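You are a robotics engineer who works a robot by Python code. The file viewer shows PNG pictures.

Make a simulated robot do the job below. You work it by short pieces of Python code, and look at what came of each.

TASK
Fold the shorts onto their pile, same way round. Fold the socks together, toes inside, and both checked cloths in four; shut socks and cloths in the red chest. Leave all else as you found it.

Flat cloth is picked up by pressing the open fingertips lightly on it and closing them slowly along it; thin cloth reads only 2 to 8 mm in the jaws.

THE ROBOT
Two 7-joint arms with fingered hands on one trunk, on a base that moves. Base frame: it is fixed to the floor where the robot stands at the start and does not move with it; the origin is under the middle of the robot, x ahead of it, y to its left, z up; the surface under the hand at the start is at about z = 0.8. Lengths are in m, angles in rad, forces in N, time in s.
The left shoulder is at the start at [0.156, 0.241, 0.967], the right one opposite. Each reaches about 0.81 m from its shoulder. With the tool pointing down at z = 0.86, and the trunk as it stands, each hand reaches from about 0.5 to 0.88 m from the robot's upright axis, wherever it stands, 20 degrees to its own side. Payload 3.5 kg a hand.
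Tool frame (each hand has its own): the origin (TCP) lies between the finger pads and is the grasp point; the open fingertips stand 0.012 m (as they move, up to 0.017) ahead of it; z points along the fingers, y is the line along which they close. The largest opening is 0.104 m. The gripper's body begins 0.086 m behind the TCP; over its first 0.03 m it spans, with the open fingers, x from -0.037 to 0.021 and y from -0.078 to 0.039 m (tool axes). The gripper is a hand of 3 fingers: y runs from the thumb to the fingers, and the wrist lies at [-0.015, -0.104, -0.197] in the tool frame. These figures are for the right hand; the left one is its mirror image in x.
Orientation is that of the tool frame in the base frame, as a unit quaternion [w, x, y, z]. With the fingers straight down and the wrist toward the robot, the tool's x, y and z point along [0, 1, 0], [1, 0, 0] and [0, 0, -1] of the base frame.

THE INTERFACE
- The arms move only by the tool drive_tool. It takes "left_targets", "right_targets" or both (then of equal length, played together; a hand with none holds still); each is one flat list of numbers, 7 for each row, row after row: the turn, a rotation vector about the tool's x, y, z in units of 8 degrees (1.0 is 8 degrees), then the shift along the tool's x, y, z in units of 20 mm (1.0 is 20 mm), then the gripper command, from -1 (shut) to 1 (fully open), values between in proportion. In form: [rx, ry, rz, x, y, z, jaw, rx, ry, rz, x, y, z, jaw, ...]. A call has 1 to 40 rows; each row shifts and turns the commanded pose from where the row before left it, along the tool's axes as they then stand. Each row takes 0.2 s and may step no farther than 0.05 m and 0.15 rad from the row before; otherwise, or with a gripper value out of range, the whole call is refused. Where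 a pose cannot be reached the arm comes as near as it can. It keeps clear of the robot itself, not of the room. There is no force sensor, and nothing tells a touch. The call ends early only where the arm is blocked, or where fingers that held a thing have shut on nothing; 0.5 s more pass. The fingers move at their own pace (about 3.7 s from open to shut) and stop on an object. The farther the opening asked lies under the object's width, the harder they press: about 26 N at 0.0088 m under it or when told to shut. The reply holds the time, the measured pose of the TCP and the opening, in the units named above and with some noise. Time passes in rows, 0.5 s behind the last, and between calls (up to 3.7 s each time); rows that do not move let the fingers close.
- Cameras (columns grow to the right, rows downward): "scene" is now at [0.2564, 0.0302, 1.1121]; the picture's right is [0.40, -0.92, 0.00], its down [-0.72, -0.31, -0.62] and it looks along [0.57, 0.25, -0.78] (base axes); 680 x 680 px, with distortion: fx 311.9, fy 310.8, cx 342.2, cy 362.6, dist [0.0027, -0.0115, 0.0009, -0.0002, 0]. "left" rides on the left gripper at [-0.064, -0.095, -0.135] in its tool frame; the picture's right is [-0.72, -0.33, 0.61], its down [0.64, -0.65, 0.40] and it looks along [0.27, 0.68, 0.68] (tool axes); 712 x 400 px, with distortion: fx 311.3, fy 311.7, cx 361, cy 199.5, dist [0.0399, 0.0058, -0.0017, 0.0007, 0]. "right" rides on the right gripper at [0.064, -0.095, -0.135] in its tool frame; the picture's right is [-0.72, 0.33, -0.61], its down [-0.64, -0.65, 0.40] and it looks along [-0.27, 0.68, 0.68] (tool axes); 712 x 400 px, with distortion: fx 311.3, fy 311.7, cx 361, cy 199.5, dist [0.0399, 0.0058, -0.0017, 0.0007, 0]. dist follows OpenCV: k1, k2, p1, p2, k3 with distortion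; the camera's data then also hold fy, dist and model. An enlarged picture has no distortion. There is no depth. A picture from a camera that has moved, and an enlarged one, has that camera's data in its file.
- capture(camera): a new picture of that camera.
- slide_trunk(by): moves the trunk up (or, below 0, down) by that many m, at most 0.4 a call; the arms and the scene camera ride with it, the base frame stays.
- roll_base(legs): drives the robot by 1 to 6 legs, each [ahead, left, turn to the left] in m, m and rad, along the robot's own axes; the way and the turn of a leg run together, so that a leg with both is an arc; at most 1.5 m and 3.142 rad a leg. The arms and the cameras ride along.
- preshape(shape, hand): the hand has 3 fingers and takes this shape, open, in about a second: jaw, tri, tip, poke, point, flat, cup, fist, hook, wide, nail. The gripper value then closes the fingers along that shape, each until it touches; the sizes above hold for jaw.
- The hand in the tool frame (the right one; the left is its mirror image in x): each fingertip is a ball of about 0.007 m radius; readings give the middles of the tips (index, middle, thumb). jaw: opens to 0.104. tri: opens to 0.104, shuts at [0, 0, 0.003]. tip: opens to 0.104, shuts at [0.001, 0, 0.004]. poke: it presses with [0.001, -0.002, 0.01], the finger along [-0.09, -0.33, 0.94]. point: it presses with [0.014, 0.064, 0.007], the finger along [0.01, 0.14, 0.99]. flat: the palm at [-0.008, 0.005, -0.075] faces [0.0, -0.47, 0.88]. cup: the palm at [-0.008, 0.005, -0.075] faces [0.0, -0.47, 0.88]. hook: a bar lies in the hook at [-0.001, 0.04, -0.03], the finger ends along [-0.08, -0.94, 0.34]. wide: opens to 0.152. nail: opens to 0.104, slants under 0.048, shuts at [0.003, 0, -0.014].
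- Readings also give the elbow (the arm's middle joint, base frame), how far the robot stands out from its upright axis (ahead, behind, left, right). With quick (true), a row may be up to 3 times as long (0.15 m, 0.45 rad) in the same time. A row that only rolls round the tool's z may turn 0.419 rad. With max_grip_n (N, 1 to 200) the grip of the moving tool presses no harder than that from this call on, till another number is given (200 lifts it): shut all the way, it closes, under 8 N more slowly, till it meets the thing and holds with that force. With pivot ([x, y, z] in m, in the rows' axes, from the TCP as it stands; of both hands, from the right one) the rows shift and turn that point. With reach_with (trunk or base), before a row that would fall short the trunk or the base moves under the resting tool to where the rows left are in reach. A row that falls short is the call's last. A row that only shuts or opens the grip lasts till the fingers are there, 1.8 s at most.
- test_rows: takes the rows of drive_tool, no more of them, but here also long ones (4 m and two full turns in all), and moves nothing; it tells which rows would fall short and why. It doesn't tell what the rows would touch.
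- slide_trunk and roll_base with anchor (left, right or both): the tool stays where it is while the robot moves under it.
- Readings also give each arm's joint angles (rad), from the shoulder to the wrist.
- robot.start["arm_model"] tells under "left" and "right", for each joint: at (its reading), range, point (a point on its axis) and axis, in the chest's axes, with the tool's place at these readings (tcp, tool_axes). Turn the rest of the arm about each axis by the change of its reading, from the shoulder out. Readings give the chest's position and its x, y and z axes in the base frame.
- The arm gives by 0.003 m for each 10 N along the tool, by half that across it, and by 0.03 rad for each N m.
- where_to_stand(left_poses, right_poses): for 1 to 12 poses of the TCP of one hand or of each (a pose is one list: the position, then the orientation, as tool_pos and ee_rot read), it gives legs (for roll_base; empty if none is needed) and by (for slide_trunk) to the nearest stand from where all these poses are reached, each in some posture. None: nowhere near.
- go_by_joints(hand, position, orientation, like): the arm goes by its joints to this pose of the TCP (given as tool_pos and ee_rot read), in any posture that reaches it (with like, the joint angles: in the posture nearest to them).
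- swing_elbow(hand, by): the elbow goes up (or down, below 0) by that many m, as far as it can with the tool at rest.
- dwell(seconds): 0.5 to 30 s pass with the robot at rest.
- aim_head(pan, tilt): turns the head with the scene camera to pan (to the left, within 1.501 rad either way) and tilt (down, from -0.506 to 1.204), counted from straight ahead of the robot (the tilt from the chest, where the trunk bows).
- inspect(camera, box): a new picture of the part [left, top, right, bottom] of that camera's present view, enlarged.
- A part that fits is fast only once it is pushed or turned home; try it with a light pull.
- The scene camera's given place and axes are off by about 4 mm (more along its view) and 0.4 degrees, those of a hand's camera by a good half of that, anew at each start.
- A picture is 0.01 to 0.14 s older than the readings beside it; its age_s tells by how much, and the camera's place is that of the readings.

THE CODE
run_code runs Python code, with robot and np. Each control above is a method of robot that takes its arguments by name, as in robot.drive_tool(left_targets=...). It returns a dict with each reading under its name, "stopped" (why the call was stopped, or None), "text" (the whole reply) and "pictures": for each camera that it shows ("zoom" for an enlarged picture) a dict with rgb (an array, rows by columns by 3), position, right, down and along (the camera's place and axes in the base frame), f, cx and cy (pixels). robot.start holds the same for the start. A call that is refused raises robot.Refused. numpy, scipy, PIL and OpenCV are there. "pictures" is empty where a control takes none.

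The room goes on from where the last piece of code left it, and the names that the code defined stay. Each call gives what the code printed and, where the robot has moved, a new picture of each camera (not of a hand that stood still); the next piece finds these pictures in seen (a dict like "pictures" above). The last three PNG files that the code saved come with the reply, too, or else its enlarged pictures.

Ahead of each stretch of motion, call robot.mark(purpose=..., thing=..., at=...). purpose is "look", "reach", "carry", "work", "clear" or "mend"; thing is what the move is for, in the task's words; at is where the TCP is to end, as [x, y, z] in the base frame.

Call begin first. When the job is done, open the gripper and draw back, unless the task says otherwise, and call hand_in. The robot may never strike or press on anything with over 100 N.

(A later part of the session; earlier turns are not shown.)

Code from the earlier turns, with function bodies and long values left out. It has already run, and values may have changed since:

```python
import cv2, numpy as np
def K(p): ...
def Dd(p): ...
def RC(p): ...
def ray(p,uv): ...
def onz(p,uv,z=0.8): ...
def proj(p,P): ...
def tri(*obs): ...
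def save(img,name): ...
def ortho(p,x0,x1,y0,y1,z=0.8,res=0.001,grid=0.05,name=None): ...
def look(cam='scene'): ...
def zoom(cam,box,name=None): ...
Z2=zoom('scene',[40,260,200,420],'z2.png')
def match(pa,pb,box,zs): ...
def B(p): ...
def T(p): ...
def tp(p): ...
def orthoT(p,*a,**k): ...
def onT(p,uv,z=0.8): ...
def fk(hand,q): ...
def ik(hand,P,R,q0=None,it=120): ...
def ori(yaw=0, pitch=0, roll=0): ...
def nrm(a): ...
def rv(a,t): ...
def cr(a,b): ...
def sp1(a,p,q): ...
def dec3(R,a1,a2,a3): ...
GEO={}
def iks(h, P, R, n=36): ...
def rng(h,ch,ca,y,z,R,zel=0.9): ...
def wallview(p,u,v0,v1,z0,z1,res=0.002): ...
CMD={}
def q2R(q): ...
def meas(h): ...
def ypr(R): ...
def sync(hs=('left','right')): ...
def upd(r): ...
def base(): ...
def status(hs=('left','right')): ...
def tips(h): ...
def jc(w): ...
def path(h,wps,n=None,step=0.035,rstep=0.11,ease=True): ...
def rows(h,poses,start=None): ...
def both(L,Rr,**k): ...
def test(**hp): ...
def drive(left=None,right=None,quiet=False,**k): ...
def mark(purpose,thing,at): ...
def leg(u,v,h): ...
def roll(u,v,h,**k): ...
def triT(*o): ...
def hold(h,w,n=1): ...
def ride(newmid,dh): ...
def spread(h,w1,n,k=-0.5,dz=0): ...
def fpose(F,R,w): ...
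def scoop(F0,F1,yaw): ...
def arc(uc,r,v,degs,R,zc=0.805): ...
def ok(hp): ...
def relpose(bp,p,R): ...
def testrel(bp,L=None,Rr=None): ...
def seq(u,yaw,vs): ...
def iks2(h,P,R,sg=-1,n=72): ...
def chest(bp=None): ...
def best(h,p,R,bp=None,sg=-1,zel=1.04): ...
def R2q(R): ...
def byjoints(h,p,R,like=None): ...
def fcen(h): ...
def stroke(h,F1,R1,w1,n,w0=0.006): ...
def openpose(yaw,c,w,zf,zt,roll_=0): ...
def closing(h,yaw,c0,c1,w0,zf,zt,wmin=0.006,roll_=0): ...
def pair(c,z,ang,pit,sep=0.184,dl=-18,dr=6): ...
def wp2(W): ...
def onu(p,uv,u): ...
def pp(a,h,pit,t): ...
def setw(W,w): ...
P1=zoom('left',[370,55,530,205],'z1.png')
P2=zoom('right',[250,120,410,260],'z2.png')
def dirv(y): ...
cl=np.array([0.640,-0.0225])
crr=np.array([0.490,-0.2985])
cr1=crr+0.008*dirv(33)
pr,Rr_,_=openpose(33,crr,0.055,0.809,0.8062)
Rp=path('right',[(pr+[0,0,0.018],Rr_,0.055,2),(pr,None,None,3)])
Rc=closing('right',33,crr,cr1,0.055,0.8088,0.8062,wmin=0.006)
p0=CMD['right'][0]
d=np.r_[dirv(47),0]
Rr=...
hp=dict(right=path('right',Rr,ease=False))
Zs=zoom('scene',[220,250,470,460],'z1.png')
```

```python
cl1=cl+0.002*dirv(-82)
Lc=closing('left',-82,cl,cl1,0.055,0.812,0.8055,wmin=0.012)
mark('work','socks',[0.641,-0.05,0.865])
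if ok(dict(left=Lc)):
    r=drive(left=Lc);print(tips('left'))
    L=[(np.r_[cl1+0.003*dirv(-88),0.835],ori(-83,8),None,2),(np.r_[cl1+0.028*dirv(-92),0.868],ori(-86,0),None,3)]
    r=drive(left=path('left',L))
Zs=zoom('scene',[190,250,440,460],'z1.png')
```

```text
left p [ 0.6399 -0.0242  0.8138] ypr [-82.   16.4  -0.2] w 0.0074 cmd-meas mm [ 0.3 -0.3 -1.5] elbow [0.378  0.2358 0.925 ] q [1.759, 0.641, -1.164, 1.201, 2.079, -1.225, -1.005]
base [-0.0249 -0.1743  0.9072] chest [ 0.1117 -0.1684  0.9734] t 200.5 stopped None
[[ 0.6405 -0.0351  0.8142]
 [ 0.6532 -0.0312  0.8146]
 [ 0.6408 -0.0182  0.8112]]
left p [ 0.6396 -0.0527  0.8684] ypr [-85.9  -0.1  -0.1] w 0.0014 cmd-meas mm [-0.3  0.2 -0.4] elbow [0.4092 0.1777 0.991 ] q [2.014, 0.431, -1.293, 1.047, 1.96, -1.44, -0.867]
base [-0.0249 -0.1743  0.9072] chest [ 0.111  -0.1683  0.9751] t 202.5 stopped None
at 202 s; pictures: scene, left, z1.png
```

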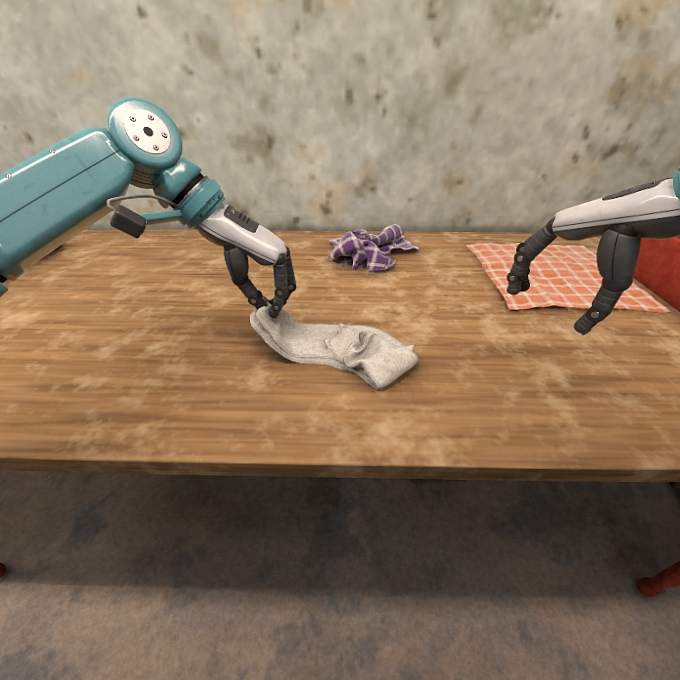

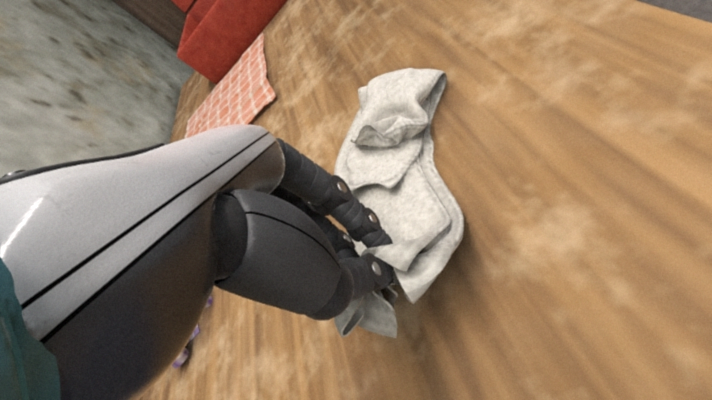

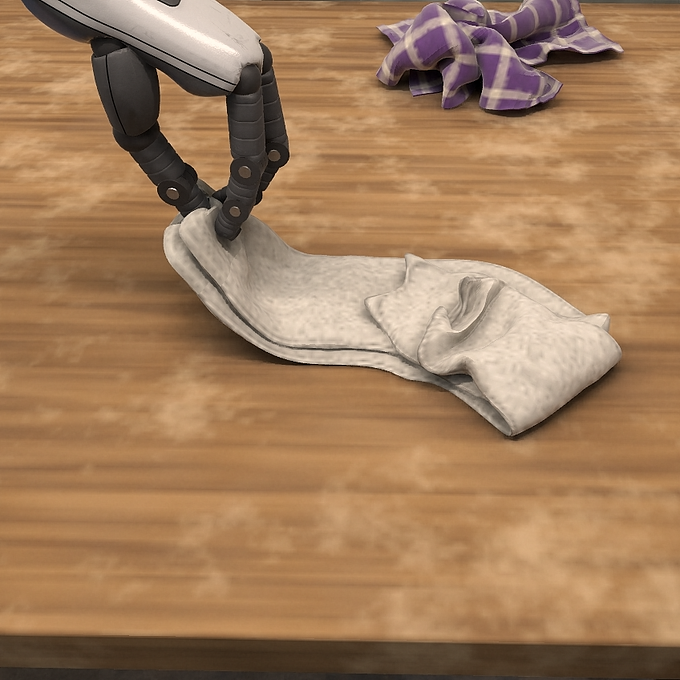

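```python
mark('work','socks',[0.59,-0.207,0.848])
for yw,pt in((-110,-22),(-108,-15),(-104,-10),(-100,-5)):
    L=[((0.634,-0.118,0.905),ori(-95,pt*0.3),None,4),((0.612,-0.167,0.882),ori((yw-95)/2,pt*0.7),None,3),((0.591,-0.207,0.85),ori(yw,pt),None,3)]
    hp=dict(left=path('left',L))
    if ok(hp): print(yw,pt);r=drive(**hp);break
Zs=zoom('scene',[260,250,470,460],'z1.png')
```

```text
-110 -22
left p [ 0.5912 -0.2068  0.8502] ypr [-109.9  -21.8   -0.1] w 0.0012 cmd-meas mm [-0.2 -0.2 -0.2] elbow [ 0.4159 -0.      1.02  ] q [2.135, -0.161, -1.457, 0.709, 1.85, -1.621, -1.021]
base [-0.0249 -0.1743  0.9072] chest [ 0.1115 -0.1683  0.974 ] t 205.6 stopped None
at 206 s; pictures: scene, left, z1.png
```

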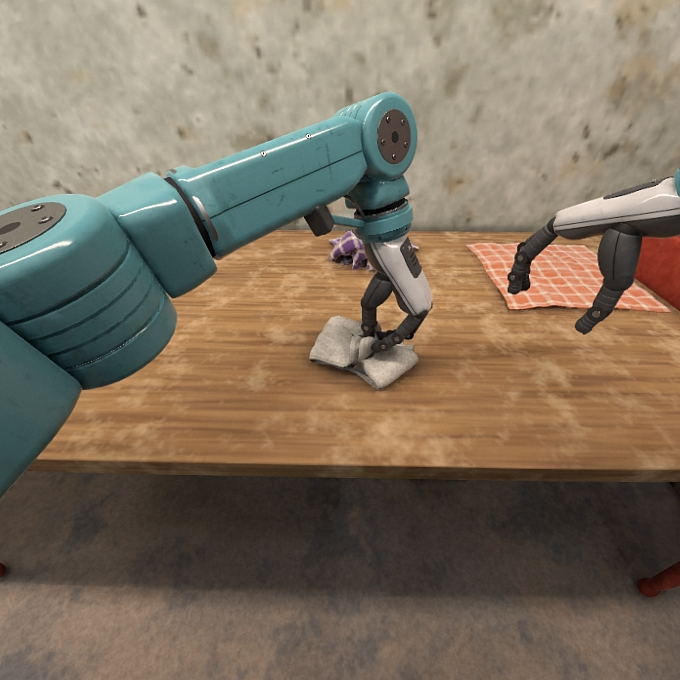

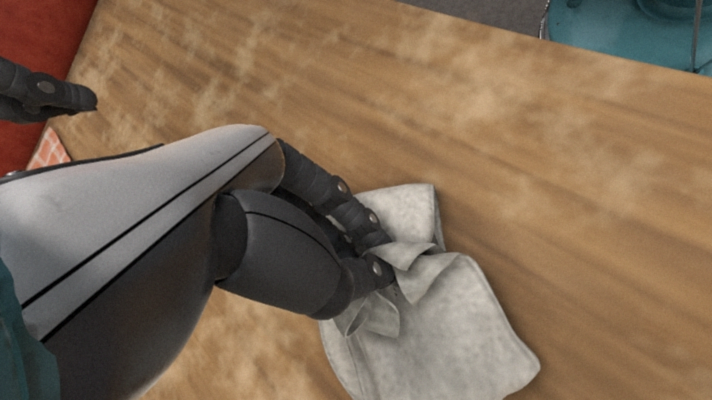

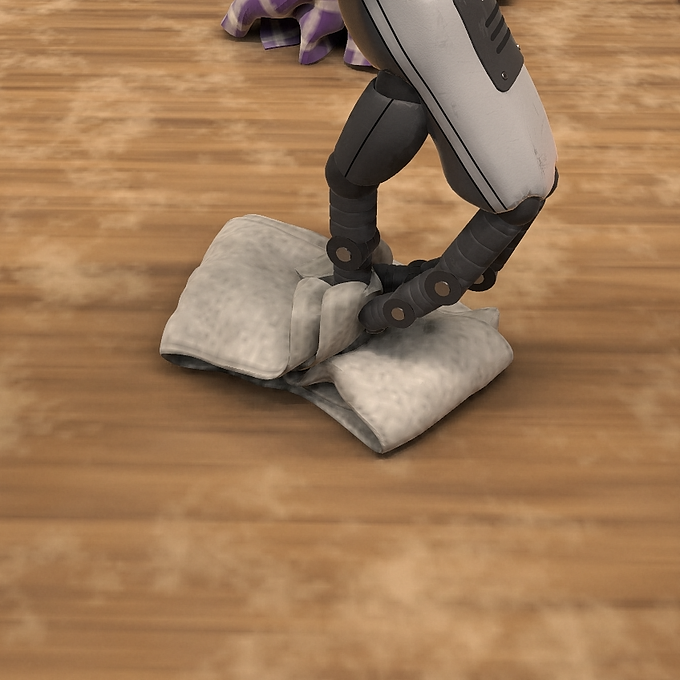

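```python
print(onT(Zs,[(162,352),(240,216),(382,453),(512,350)],0.815))
p0=CMD['left'][0];d=np.r_[dirv(-120),0]
L=[(p0+0.016*d+[0,0,-0.003],ori(-114,-24),0,3),(p0+0.024*d+[0,0,-0.006],ori(-114,-20),0.015,3),(p0+0.072*d+[0,0,-0.010],ori(-114,0),0.04,7),(p0+0.075*d+[0,0,0.045],ori(-108,0),0.06,3)]
hp=dict(left=path('left',L,ease=False));mark('clear','socks',p0+0.075*d+[0,0,0.045])
if ok(hp): r=drive(**hp)
Zs=zoom('scene',[260,250,470,460],'z1.png')
```

```text
[[ 0.5844 -0.1136  0.815 ]
 [ 0.6935 -0.1455  0.815 ]
 [ 0.5239 -0.2098  0.815 ]
 [ 0.5882 -0.2737  0.815 ]]
left p [ 0.5533 -0.2717  0.8953] ypr [-108.     0.1   -0.1] w 0.0596 cmd-meas mm [ 0.2 -0.3 -0.3] elbow [0.4188 0.027  1.031 ] q [2.169, -0.072, -1.452, 0.871, 2.183, -1.389, -0.929]
base [-0.0249 -0.1743  0.9072] chest [ 0.1119 -0.1683  0.974 ] t 210.1 stopped None
at 210 s; pictures: scene, left, z1.png
```

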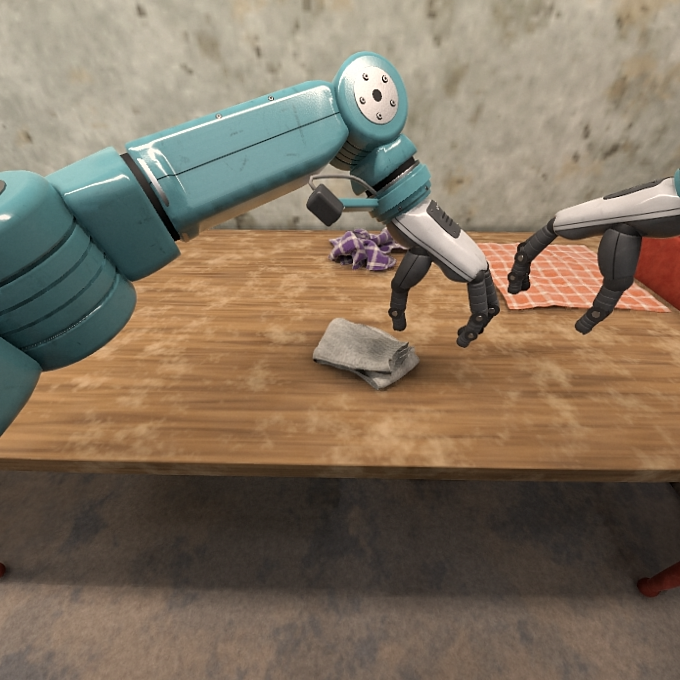

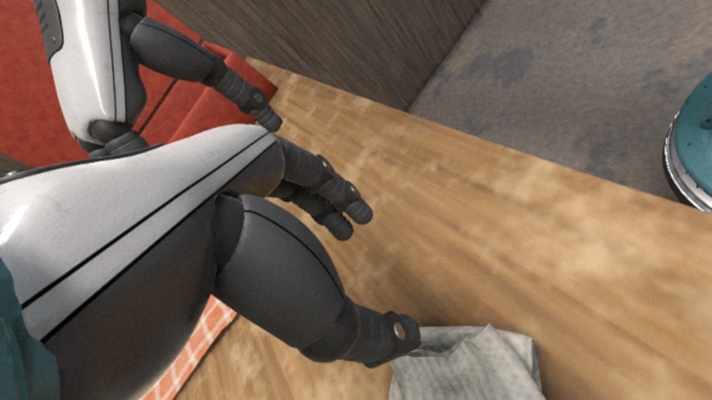

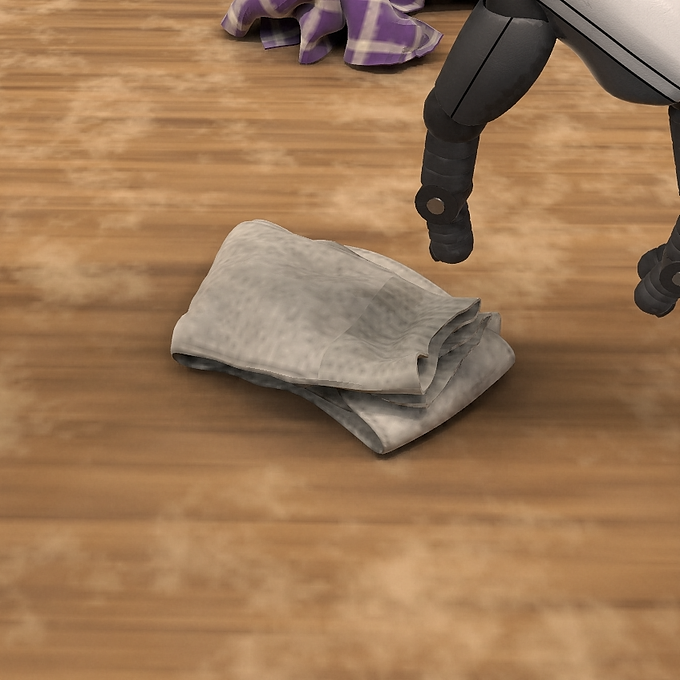

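```python
print('c1',triT((P1,(475,45)),(Z2,(598,232))))
print('c2',triT((P1,(194,311)),(P2,(277,42)),(Z2,(99,342))))
print('c3',triT((P1,(524,144)),(P2,(376,355)),(Z2,(542,307))))
print('c4',triT((P1,(361,343)),(P2,(199,184)),(Z2,(268,424))))
print('e',triT((P1,(287,365)),(P2,(184,113)),(Z2,(166,418))))
mark('reach','checked cloths',[0.93,-0.08,0.98])
L=[((0.62,-0.14,0.96),ori(-60,0),0.05,8),((0.70,-0.03,0.98),ori(-10,5),0.045,8)]
Rr=[((0.62,-0.40,0.96),ori(20,3),0.05,8),((0.69,-0.38,0.98),ori(10,5),0.045,8)]
hp=both(L,Rr)
if ok(hp): r=drive(**hp)
```

```text
c1 (array([ 0.9866, -0.3377,  0.816 ]), array([0.9, 0.9]))
c2 (array([ 1.0429, -0.1192,  0.8138]), array([3.2, 2.9, 4.2]))
c3 (array([ 0.897 , -0.2751,  0.8263]), array([2.4, 3.1, 2.2]))
c4 (array([ 0.916 , -0.1557,  0.8056]), array([2.9, 3.4, 3.8]))
e (array([ 0.9395, -0.124 ,  0.8126]), array([1.7, 2.5, 3.3]))
left p [ 0.7001 -0.0297  0.9805] ypr [-10.1   4.9   0.1] w 0.046 cmd-meas mm [-0.1 -0.3 -0.5] elbow [0.367  0.1768 1.118 ] q [2.552, 0.428, -1.88, 1.25, 1.663, -1.096, 0.658]
right p [ 0.6906 -0.3807  0.9795] ypr [10.1  5.  -0. ] w 0.0453 cmd-meas mm [-0.6  0.7  0.5] elbow [ 0.3663 -0.5749  1.066 ] q [2.367, 0.691, -1.534, 1.382, 1.442, -1.292, 0.569]
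base [-0.0249 -0.1743  0.9072] chest [ 0.1115 -0.1683  0.974 ] t 214.7 stopped None
at 215 s; pictures: scene, right, left
```

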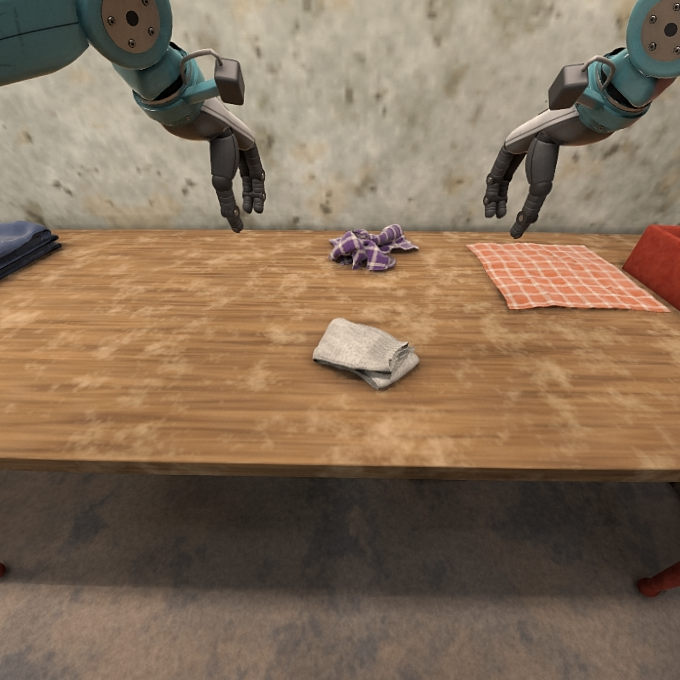

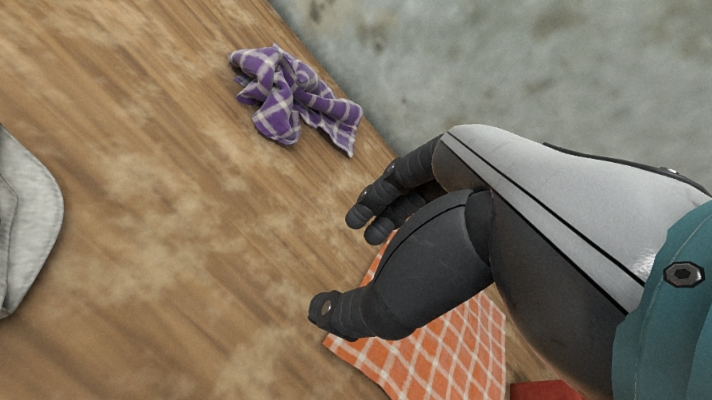

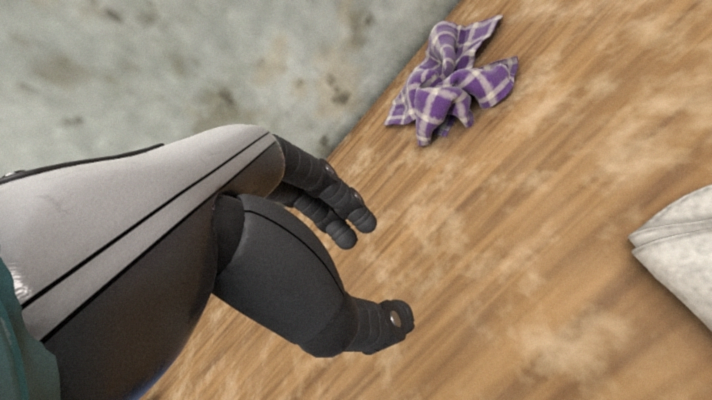

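```python
Q0=zoom('right',[215,30,375,170],'z3.png')
r=roll(0.175,-0.14,-7)
S17={c:look(c) for c in('scene','left','right')}
c=B([0.98,-0.23,0.82])
def zoomat(cam,P,half,name=None):
    p=look(cam);u,v=proj(p,B(P));d=np.linalg.norm(B(P)-p['position']);hh=half*p['f']/d
    H,Wd=p['rgb'].shape[:2];a=Wd/H if cam!='scene' else 1
    return zoom(cam,[max(0,u-hh*a),max(0,v-hh),min(Wd,u+hh*a),min(H,v+hh)],name)
Q1=zoomat('left',[0.98,-0.23,0.82],0.12,'z1.png');Q2=zoomat('right',[0.98,-0.23,0.82],0.12,'z2.png')
```

```text
left p [ 0.9083 -0.0975  0.98  ] ypr [-18.1   4.8  -0. ] w 0.046 cmd-meas mm [0. 0. 0.] elbow [0.6073 0.1522 1.118 ] q [2.552, 0.426, -1.878, 1.248, 1.663, -1.096, 0.658]
right p [ 0.8503 -0.4437  0.9792] ypr [2.1 4.9 0. ] w 0.0453 cmd-meas mm [0. 0. 0.] elbow [ 0.5021 -0.5907  1.066 ] q [2.367, 0.691, -1.534, 1.382, 1.442, -1.292, 0.569]
base [ 0.17   -0.1381 -7.1715] chest [ 0.3063 -0.153   0.9739] t 216.6 stopped None
at 217 s; pictures: scene, right, left, z3.png, z1.png, z2.png
```

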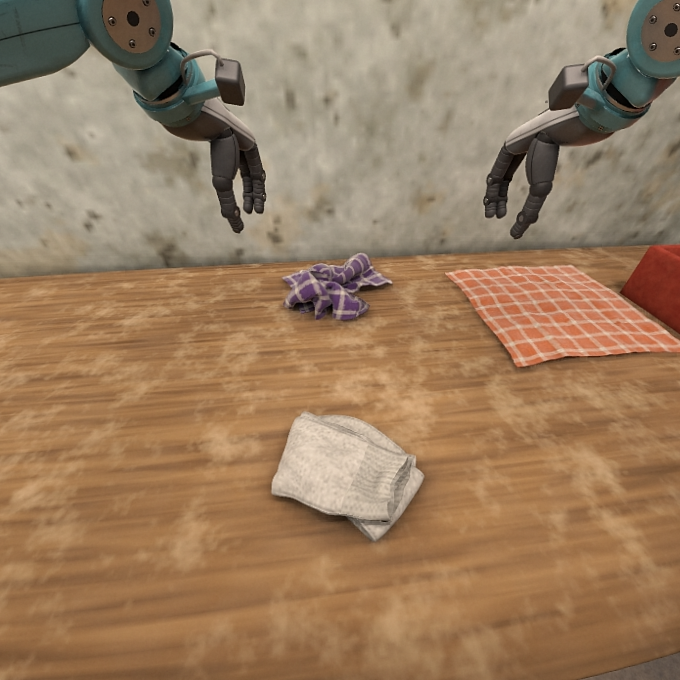

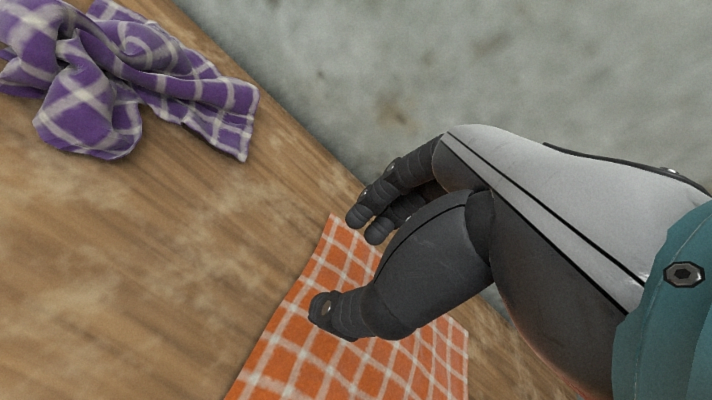

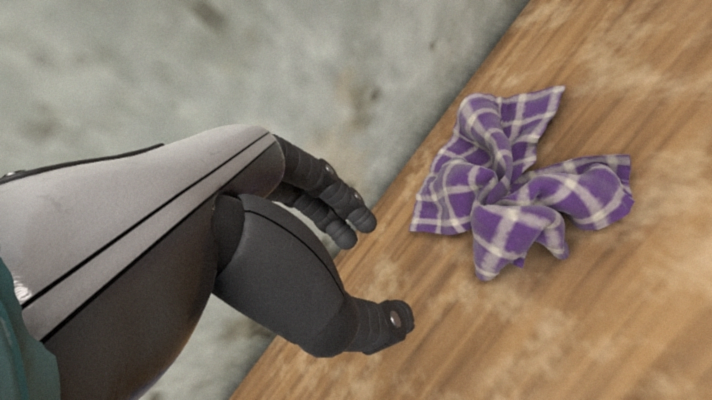

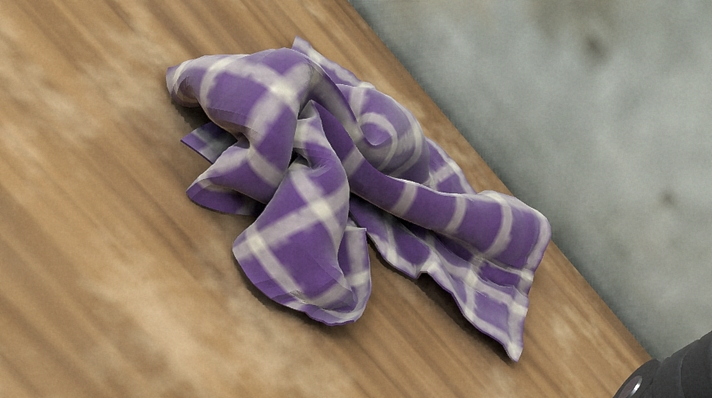

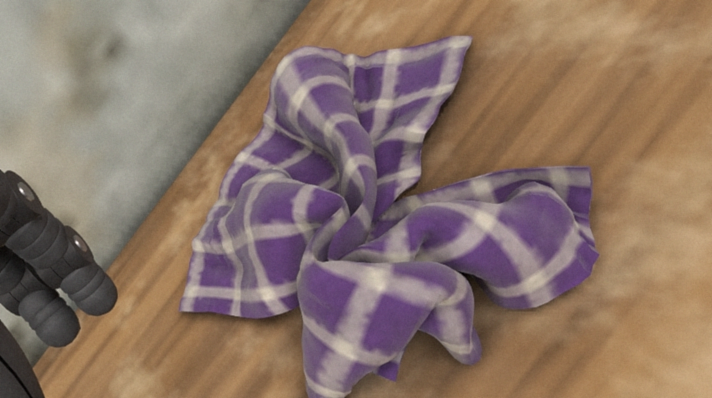

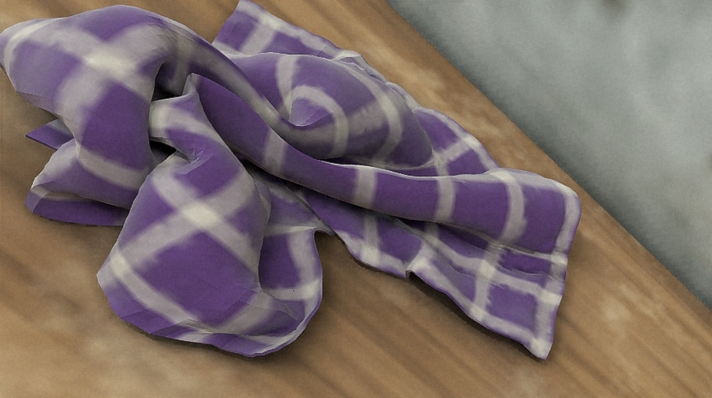

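```python
print('c1',triT((Q1,(471,37)),(Q2,(546,358)),(Q0,(517,362))))
print('c2',triT((Q1,(181,311)),(Q2,(240,1)),(Q0,(297,38)),(P2,(277,42))))
ims=[orthoT(p,0.86,1.14,-0.40,-0.06,z=0.808,res=0.0006,grid=0.02) for p in (Q1,Q2)]
save(np.hstack(ims),'o1.png')
print(onT(S17['scene'],[(446,273),(574,266),(517,366)],0.804))
```

```text
c1 (array([ 1.0016, -0.3464,  0.8089]), array([2.5, 2.3, 0.4]))
c2 (array([ 1.0524, -0.1211,  0.8072]), array([2.4, 1.2, 1.1, 2.4]))
[[ 1.0376 -0.4725  0.804 ]
 [ 1.0363 -0.7757  0.804 ]
 [ 0.74   -0.4692  0.804 ]]
at 217 s; pictures: o1.png
```

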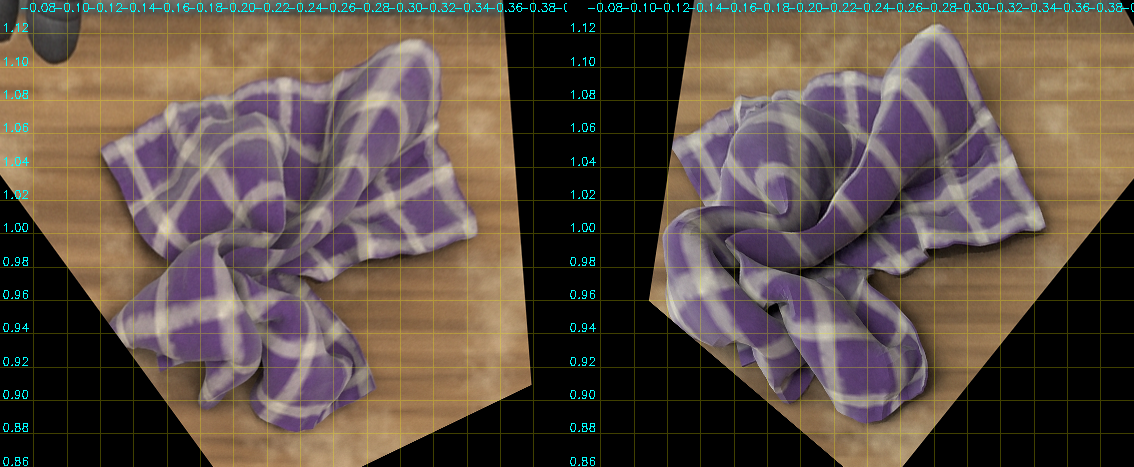

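```python
def openpose2(h,yaw,c,w,zf,zt,rl=0):
    sx=1 if h=='right' else -1;y=w/2+0.0072
    F=np.array([[0.006*sx,y,0.004],[-0.011*sx,y,0.0045]]);Th=np.array([0,-y,0.003]);pit=0
    for _ in range(6):
        R=ori(yaw,pit,rl);e=((F@R.T)[:,2].min()-(R@Th)[2])-(zf-zt);pit-=np.degrees(e/(2*y))
    R=ori(yaw,pit,rl);return np.array([c[0],c[1],zt-(R@Th)[2]]),R,w
def closing2(h,yaw,c0,c1,w0,zf,zt,rl=0,wmin=0.005):
    n=int(np.ceil((w0-wmin)/0.005));out=[]
    for i in range(1,n+1):
        w=w0+(wmin-w0)*i/n;c=np.array(c0)+(np.array(c1)-c0)*i/n
        p,R,_=openpose2(h,yaw,c,w,zf,zt,rl);out.append((p,R,w if (w>0.011 and i<n) else 0))
    return out+[out[-1]]*3
def wdist(h,p,R,bp):
    ch,ca=chest(bp);return np.linalg.norm(p+R@GEO[h]['wt']-(ch+ca@GEO[h]['pt'][1]))
def camz(h,p,R): return (p+R@np.array([0.064 if h=='right' else -0.064,-0.095,-0.135]))[2]
for bp in((0.172,-0.235,-4),(0.172,-0.21,-5),(0.172,-0.25,-3)):
  print(bp)
  for h,yaw,rl,c in(('left',-60,35,(1.038,-0.137)),('left',-70,40,(1.038,-0.137)),('left',-60,42,(1.038,-0.137)),('right',50,-30,(1.010,-0.331)),('right',50,-36,(1.010,-0.331))):
    o=[]
    for w in(0.04,0.005):
        p,R,_=openpose2(h,yaw,c,w,0.8068,0.8062,rl);o+=[round(wdist(h,p,R,bp),3),round(camz(h,p,R),3),ypr(R)[1]]
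    s=best(h,p,R,bp,zel=1.0);print(h,yaw,rl,o,None if s is None else (np.round(s[0],2),np.round(s[1],2)))
```

```text
(0.172, -0.235, -4)
left -60 35 [np.float64(0.553), np.float64(0.876), np.float64(5.1), np.float64(0.539), np.float64(0.859), np.float64(14.1)] (array([ 1.91,  0.42, -1.53,  0.98,  1.3 , -0.52, -0.44]), array([0.64, 0.07, 0.95]))
left -70 40 [np.float64(0.549), np.float64(0.864), np.float64(5.5), np.float64(0.539), np.float64(0.846), np.float64(15.1)] (array([ 1.92,  0.46, -1.6 ,  0.98,  1.65, -0.39, -0.85]), array([0.63, 0.09, 0.95]))
left -60 42 [np.float64(0.538), np.float64(0.859), np.float64(5.6), np.float64(0.524), np.float64(0.841), np.float64(15.5)] (array([ 1.89,  0.46, -1.56,  1.1 ,  0.92, -0.47, -0.11]), array([0.63, 0.09, 0.95]))
right 50 -30 [np.float64(0.569), np.float64(0.888), np.float64(4.7), np.float64(0.551), np.float64(0.872), np.float64(13.0)] (array([ 1.95,  0.16, -1.56,  0.86,  1.19, -0.61, -0.17]), array([ 0.61, -0.53,  0.96]))
right 50 -36 [np.float64(0.558), np.float64(0.874), np.float64(5.2), np.float64(0.539), np.float64(0.857), np.float64(14.3)] (array([ 1.94,  0.2 , -1.6 ,  0.98,  0.91, -0.6 ,  0.07]), array([ 0.61, -0.53,  0.96]))
(0.172, -0.21, -5)
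left -60 35 [np.float64(0.553), np.float64(0.876), np.float64(5.1), np.float64(0.538), np.float64(0.859), np.float64(14.1)] (array([ 1.92,  0.41, -1.54,  0.99,  1.23, -0.52, -0.34]), array([0.64, 0.09, 0.95]))
left -70 40 [np.float64(0.548), np.float64(0.864), np.float64(5.5), np.float64(0.537), np.float64(0.846), np.float64(15.1)] (array([ 1.93,  0.45, -1.61,  0.99,  1.54, -0.39, -0.72]), array([0.64, 0.1 , 0.96]))
left -60 42 [np.float64(0.538), np.float64(0.859), np.float64(5.6), np.float64(0.524), np.float64(0.841), np.float64(15.5)] (array([ 1.9 ,  0.44, -1.57,  1.11,  0.85, -0.5 , -0.02]), array([0.64, 0.1 , 0.95]))
right 50 -30 [np.float64(0.569), np.float64(0.888), np.float64(4.7), np.float64(0.552), np.float64(0.872), np.float64(13.0)] (array([ 1.94,  0.19, -1.55,  0.85,  1.24, -0.6 , -0.25]), array([ 0.6 , -0.51,  0.96]))
right 50 -36 [np.float64(0.557), np.float64(0.874), np.float64(5.2), np.float64(0.539), np.float64(0.857), np.float64(14.3)] (array([ 1.93,  0.22, -1.59,  0.98,  0.96, -0.58, -0.  ]), array([ 0.6 , -0.52,  0.96]))
(0.172, -0.25, -3)
left -60 35 [np.float64(0.556), np.float64(0.876), np.float64(5.1), np.float64(0.542), np.float64(0.859), np.float64(14.1)] (array([ 1.91,  0.42, -1.52,  0.95,  1.36, -0.51, -0.51]), array([0.63, 0.07, 0.95]))
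left -70 40 [np.float64(0.551), np.float64(0.864), np.float64(5.5), np.float64(0.543), np.float64(0.846), np.float64(15.1)] (array([ 1.92,  0.45, -1.59,  0.95,  1.73, -0.4 , -0.95]), array([0.63, 0.08, 0.95]))
left -60 42 [np.float64(0.54), np.float64(0.859), np.float64(5.6), np.float64(0.527), np.float64(0.841), np.float64(15.5)] (array([ 1.89,  0.46, -1.55,  1.08,  0.97, -0.46, -0.18]), array([0.63, 0.08, 0.95]))
right 50 -30 [np.float64(0.568), np.float64(0.888), np.float64(4.7), np.float64(0.549), np.float64(0.872), np.float64(13.0)] (array([ 1.95,  0.17, -1.57,  0.88,  1.15, -0.62, -0.12]), array([ 0.62, -0.53,  0.96]))
right 50 -36 [np.float64(0.557), np.float64(0.874), np.float64(5.2), np.float64(0.538), np.float64(0.857), np.float64(14.3)] (array([ 1.94,  0.19, -1.6 ,  0.99,  0.88, -0.62,  0.11]), array([ 0.61, -0.54,  0.96]))
at 217 s; pictures: none, as the robot has not moved
```

```python
cl=np.array([1.042,-0.142]);crr=np.array([1.009,-0.328])
YL,RL,YR,RR=-60,42,50,-40
pl,Rl,_=openpose2('left',YL,cl,0.04,0.8065,0.806,RL);pr,Rr_,_=openpose2('right',YR,crr,0.04,0.8065,0.806,RR)
print(wdist('left',pl,Rl,None),wdist('right',pr,Rr_,None))
L=[(pl+[-0.03,0.012,0.08],Rl,0.04,9),(pl+[0,0,0.028],None,None,3)]
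Rr=[(pr+[-0.03,-0.015,0.08],Rr_,0.04,9),(pr+[0,0,0.028],None,None,3)]
hp=both(L,Rr);mark('reach','checked cloths',pr)
if ok(hp): r=drive(**hp)
```

```text
0.5546929073595971 0.5512397922777219
left p [ 1.0416 -0.1418  0.8395] ypr [-60.    5.4  42.3] w 0.0412 cmd-meas mm [ 0.4 -0.2 -0.7] elbow [0.6528 0.0663 1.012 ] q [2.145, 0.152, -1.967, 0.824, 1.321, -0.546, -0.143]
right p [ 1.0082 -0.3278  0.84  ] ypr [ 50.1   5.7 -40. ] w 0.0396 cmd-meas mm [ 0.8 -0.2 -1.2] elbow [ 0.5887 -0.4634  0.986 ] q [2.026, 0.202, -1.634, 0.864, 1.204, -0.661, -0.326]
base [ 0.1706 -0.138  -7.1715] chest [ 0.306  -0.1528  0.9754] t 220.7 stopped None
at 221 s; pictures: scene, right, left
```

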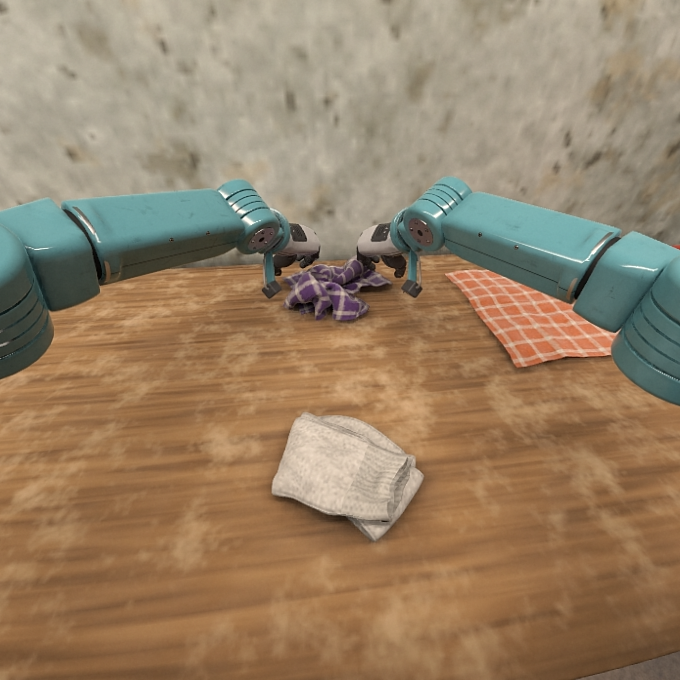

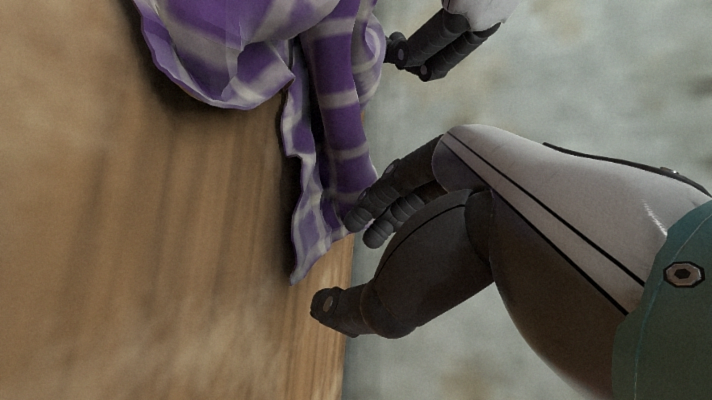

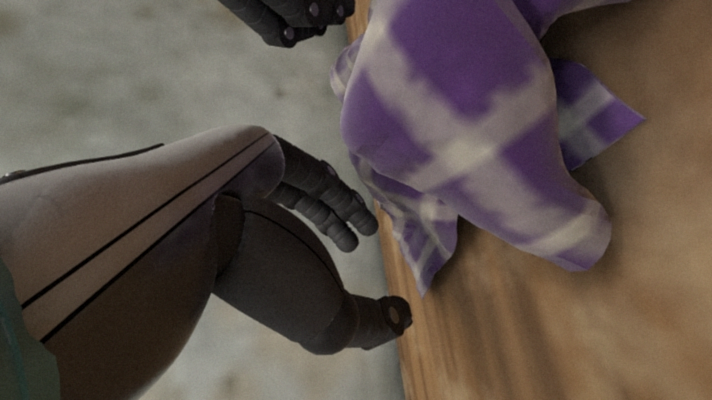

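```python
S18=dict(seen)
print(triT((S18['left'],(422,297)),(Q1,(181,311))),triT((S18['right'],(291,284)),(Q2,(546,358)),(Q1,(471,37))))
hp=both([(pl,None,None,5)],[(pr,None,None,5)])
if ok(hp): r=drive(**hp)
print(tips('left'),tips('right'))
```

```text
(array([ 1.0463, -0.1193,  0.8106]), array([1.2, 1.2])) (array([ 1.0018, -0.3457,  0.8085]), array([1.8, 2.8, 2.3]))
left p [ 1.0408 -0.1425  0.8134] ypr [-60.1   5.4  42.4] w 0.0407 cmd-meas mm [ 1.2  0.5 -2.6] elbow [0.6541 0.0629 1.003 ] q [2.121, 0.141, -2.032, 0.829, 1.286, -0.494, -0.066]
right p [ 1.0075 -0.3278  0.8137] ypr [ 50.    5.5 -40. ] w 0.0396 cmd-meas mm [ 1.5 -0.2 -2.9] elbow [ 0.5896 -0.4636  0.976 ] q [2.0, 0.204, -1.686, 0.873, 1.178, -0.609, -0.274]
base [ 0.1706 -0.138  -7.1715] chest [ 0.3056 -0.1529  0.9749] t 222.4 stopped None
[[ 1.0528 -0.1678  0.809 ]
 [ 1.0634 -0.1603  0.8201]
 [ 1.0287 -0.1173  0.8097]] [[ 1.0237 -0.3052  0.8095]
 [ 1.033  -0.3142  0.8203]
 [ 0.9909 -0.3507  0.8092]]
at 222 s; pictures: scene, right, left
```

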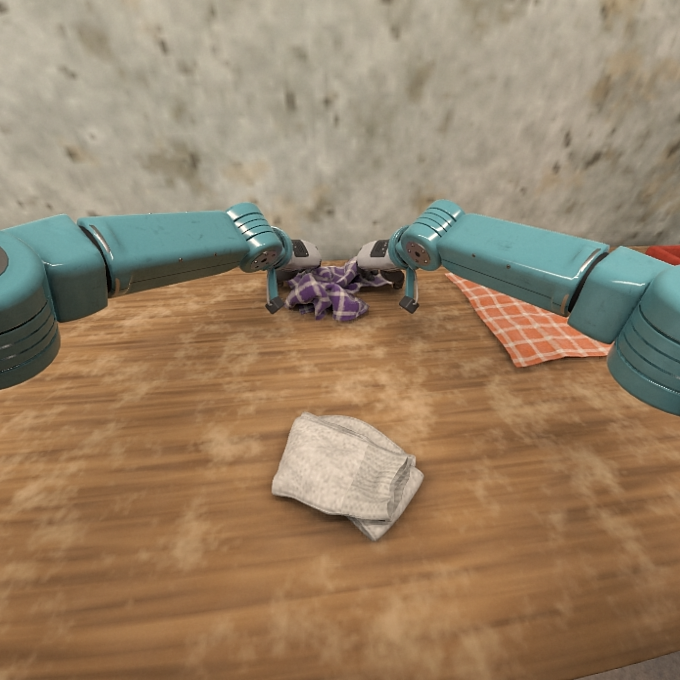

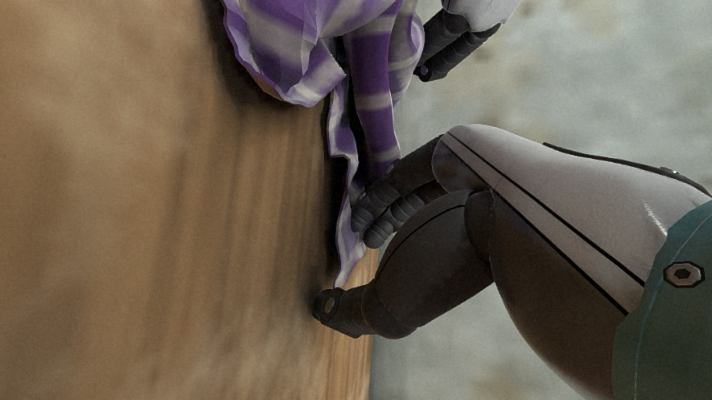

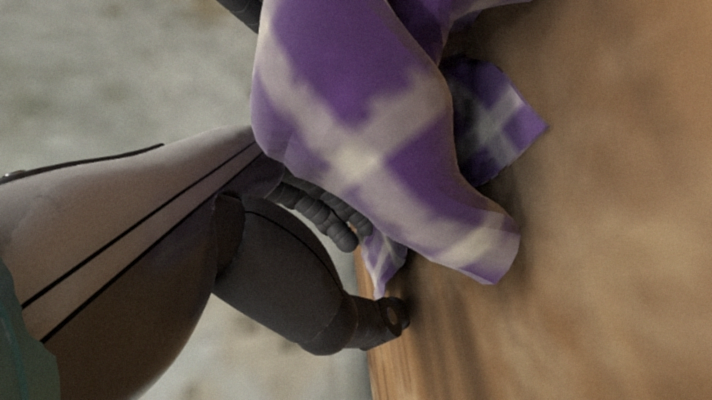

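```python
cl1=cl+0.006*dirv(YL);cr1=crr+0.006*dirv(YR)
Lc=closing2('left',YL,cl,cl1,0.04,0.8065,0.806,RL,wmin=0.008);Rc=closing2('right',YR,crr,cr1,0.04,0.8065,0.806,RR,wmin=0.008)
hp=dict(left=Lc,right=Rc);mark('work','checked cloths',Rc[-1][0])
if ok(hp):
    r=drive(**hp)
    L=[(np.r_[cl1-[0.003,0],0.84],None,None,2),(np.r_[cl1-[0.03,-0.01],0.90],ori(-55,8,32),None,4)]
    Rr=[(np.r_[cr1-[0.002,0],0.84],None,None,2),(np.r_[cr1-[0.015,0.01],0.90],ori(48,8,-30),None,4)]
    hp=both(L,Rr)
    if ok(hp): r=drive(**hp)
```

```text
STOPPED/SHORT stopped in row 10 (left hand): the held thing left the tool; the commanded pose is now the measured one
left p [ 1.044  -0.1486  0.814 ] ypr [-60.   13.7  42.1] w 0.0 cmd-meas mm [ 1.   1.4 -3.3] elbow [0.6563 0.0819 0.996 ] q [2.098, 0.204, -2.009, 0.925, 0.974, -0.4, 0.276]
right p [ 1.0118 -0.3226  0.8147] ypr [ 49.9  12.9 -39.8] w 0.0 cmd-meas mm [ 1.1 -0.8 -4. ] elbow [ 0.5862 -0.4792  0.966 ] q [1.967, 0.257, -1.663, 0.948, 1.033, -0.508, -0.101]
base [ 0.1706 -0.138  -7.1715] chest [ 0.3058 -0.1528  0.9747] t 225.3 stopped stopped in row 10 (left hand): the held thing left the tool; the commanded pose is now the measured one
Traceback (most recent call last):
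  File "code91", line 6, in <module>
    r=drive(**hp)
  File "code10", line 72, in drive
    print('STOPPED/SHORT',r['stopped']);status(tuple(hp));sync(tuple(hp));raise RuntimeError('short')
                                                                          ^^^^^^^^^^^^^^^^^^^^^^^^^^^
RuntimeError: short
at 225 s; pictures: scene, right, left
```

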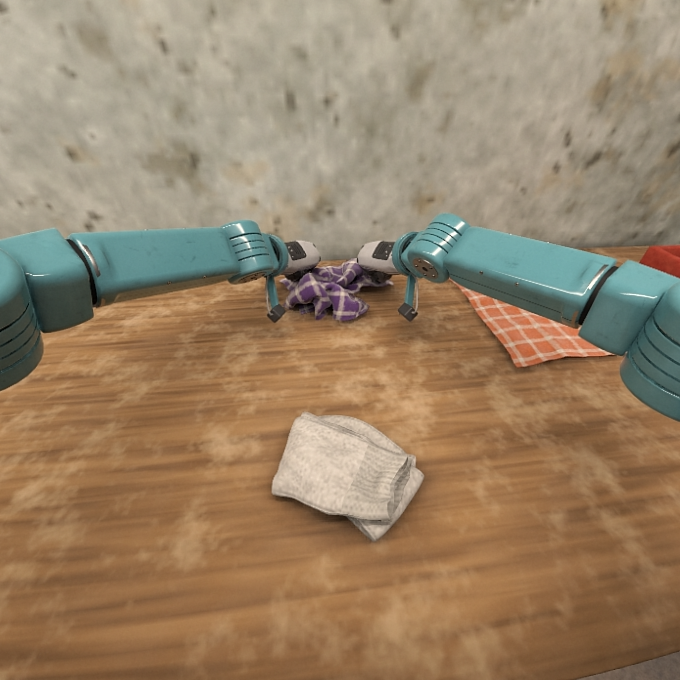

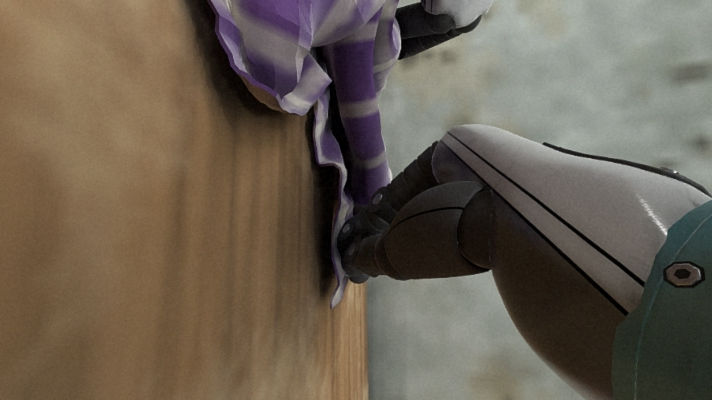

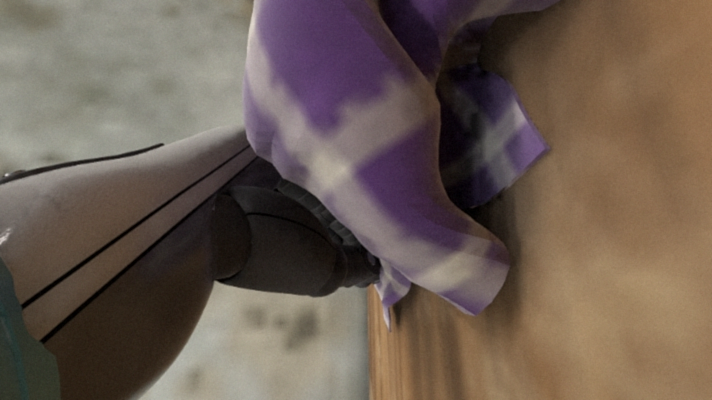

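```python
print(tips('left'),tips('right'))
zoom('right',[280,190,460,330],'z1.png');zoom('left',[290,210,470,350],'z2.png');zoom('scene',[250,215,440,345],'z3.png');
```

```text
[[ 1.0457 -0.1541  0.8084]
 [ 1.0531 -0.1439  0.8174]
 [ 1.0455 -0.1455  0.8123]] [[ 1.0117 -0.3184  0.8076]
 [ 1.0192 -0.3288  0.8179]
 [ 1.0139 -0.3239  0.8125]]
at 228 s; pictures: z1.png, z2.png, z3.png
```

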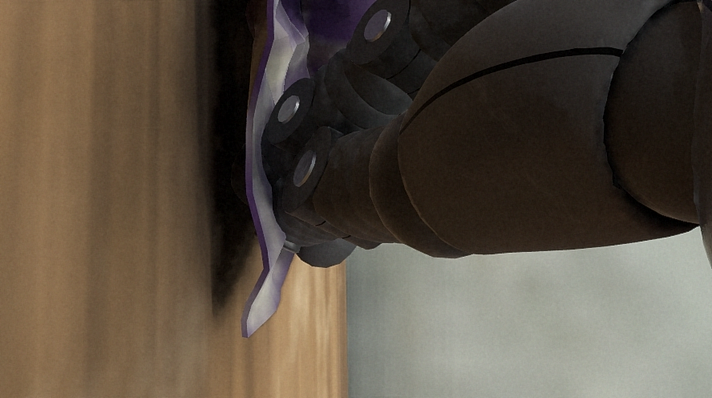

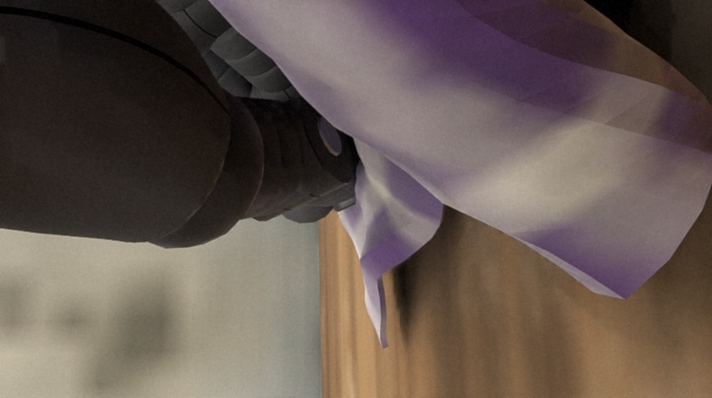

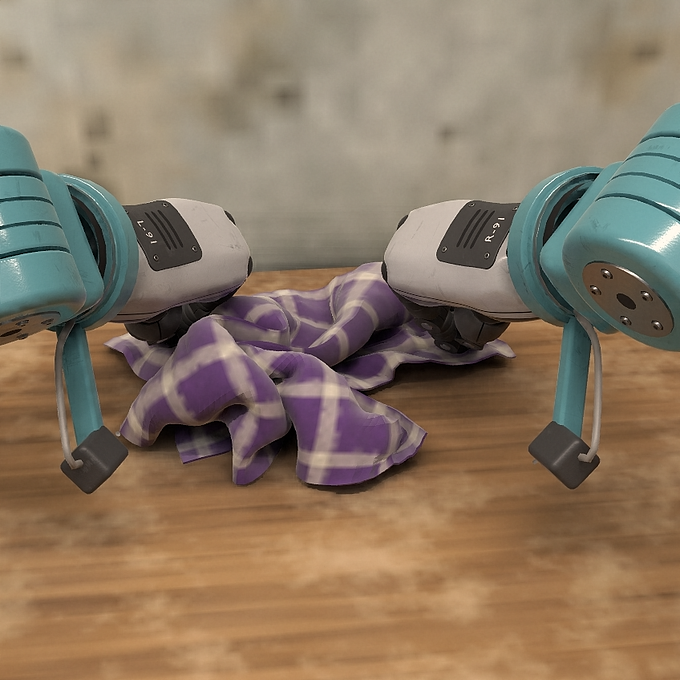

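```python
mark('mend','checked cloths',[1.012,-0.325,0.845])
pl,Rl,_=openpose2('left',-72,(1.036,-0.146),0.055,0.8065,0.806,42);pr,Rr_,_=openpose2('right',55,(1.010,-0.325),0.055,0.8065,0.806,-38)
L=[(CMD['left'][0]+[0,0,0.015],None,0,2),(pl+[0,0,0.04],Rl,0.055,8)]
Rr=[(CMD['right'][0]+[0,0,0.015],None,0,2),(pr+[0,0,0.04],Rr_,0.055,8)]
hp=both(L,Rr,ease=False)
if ok(hp): r=drive(**hp)
Zs=zoom('scene',[250,215,440,345],'z3.png');
```

```text
left p [ 1.036  -0.1458  0.8501] ypr [-71.8   4.5  41.9] w 0.0541 cmd-meas mm [-0.  -0.2  0.7] elbow [0.654  0.0855 1.009 ] q [2.129, 0.218, -1.857, 0.827, 1.634, -0.522, -0.646]
right p [ 1.011  -0.3257  0.8476] ypr [ 54.6   3.9 -38. ] w 0.0536 cmd-meas mm [-1.   0.7  3.2] elbow [ 0.5924 -0.4509  0.988 ] q [2.03, 0.162, -1.571, 0.731, 1.426, -0.698, -0.635]
base [ 0.1706 -0.138  -7.1715] chest [ 0.3065 -0.1529  0.9746] t 231.7 stopped None
at 232 s; pictures: scene, right, left, z3.png
```

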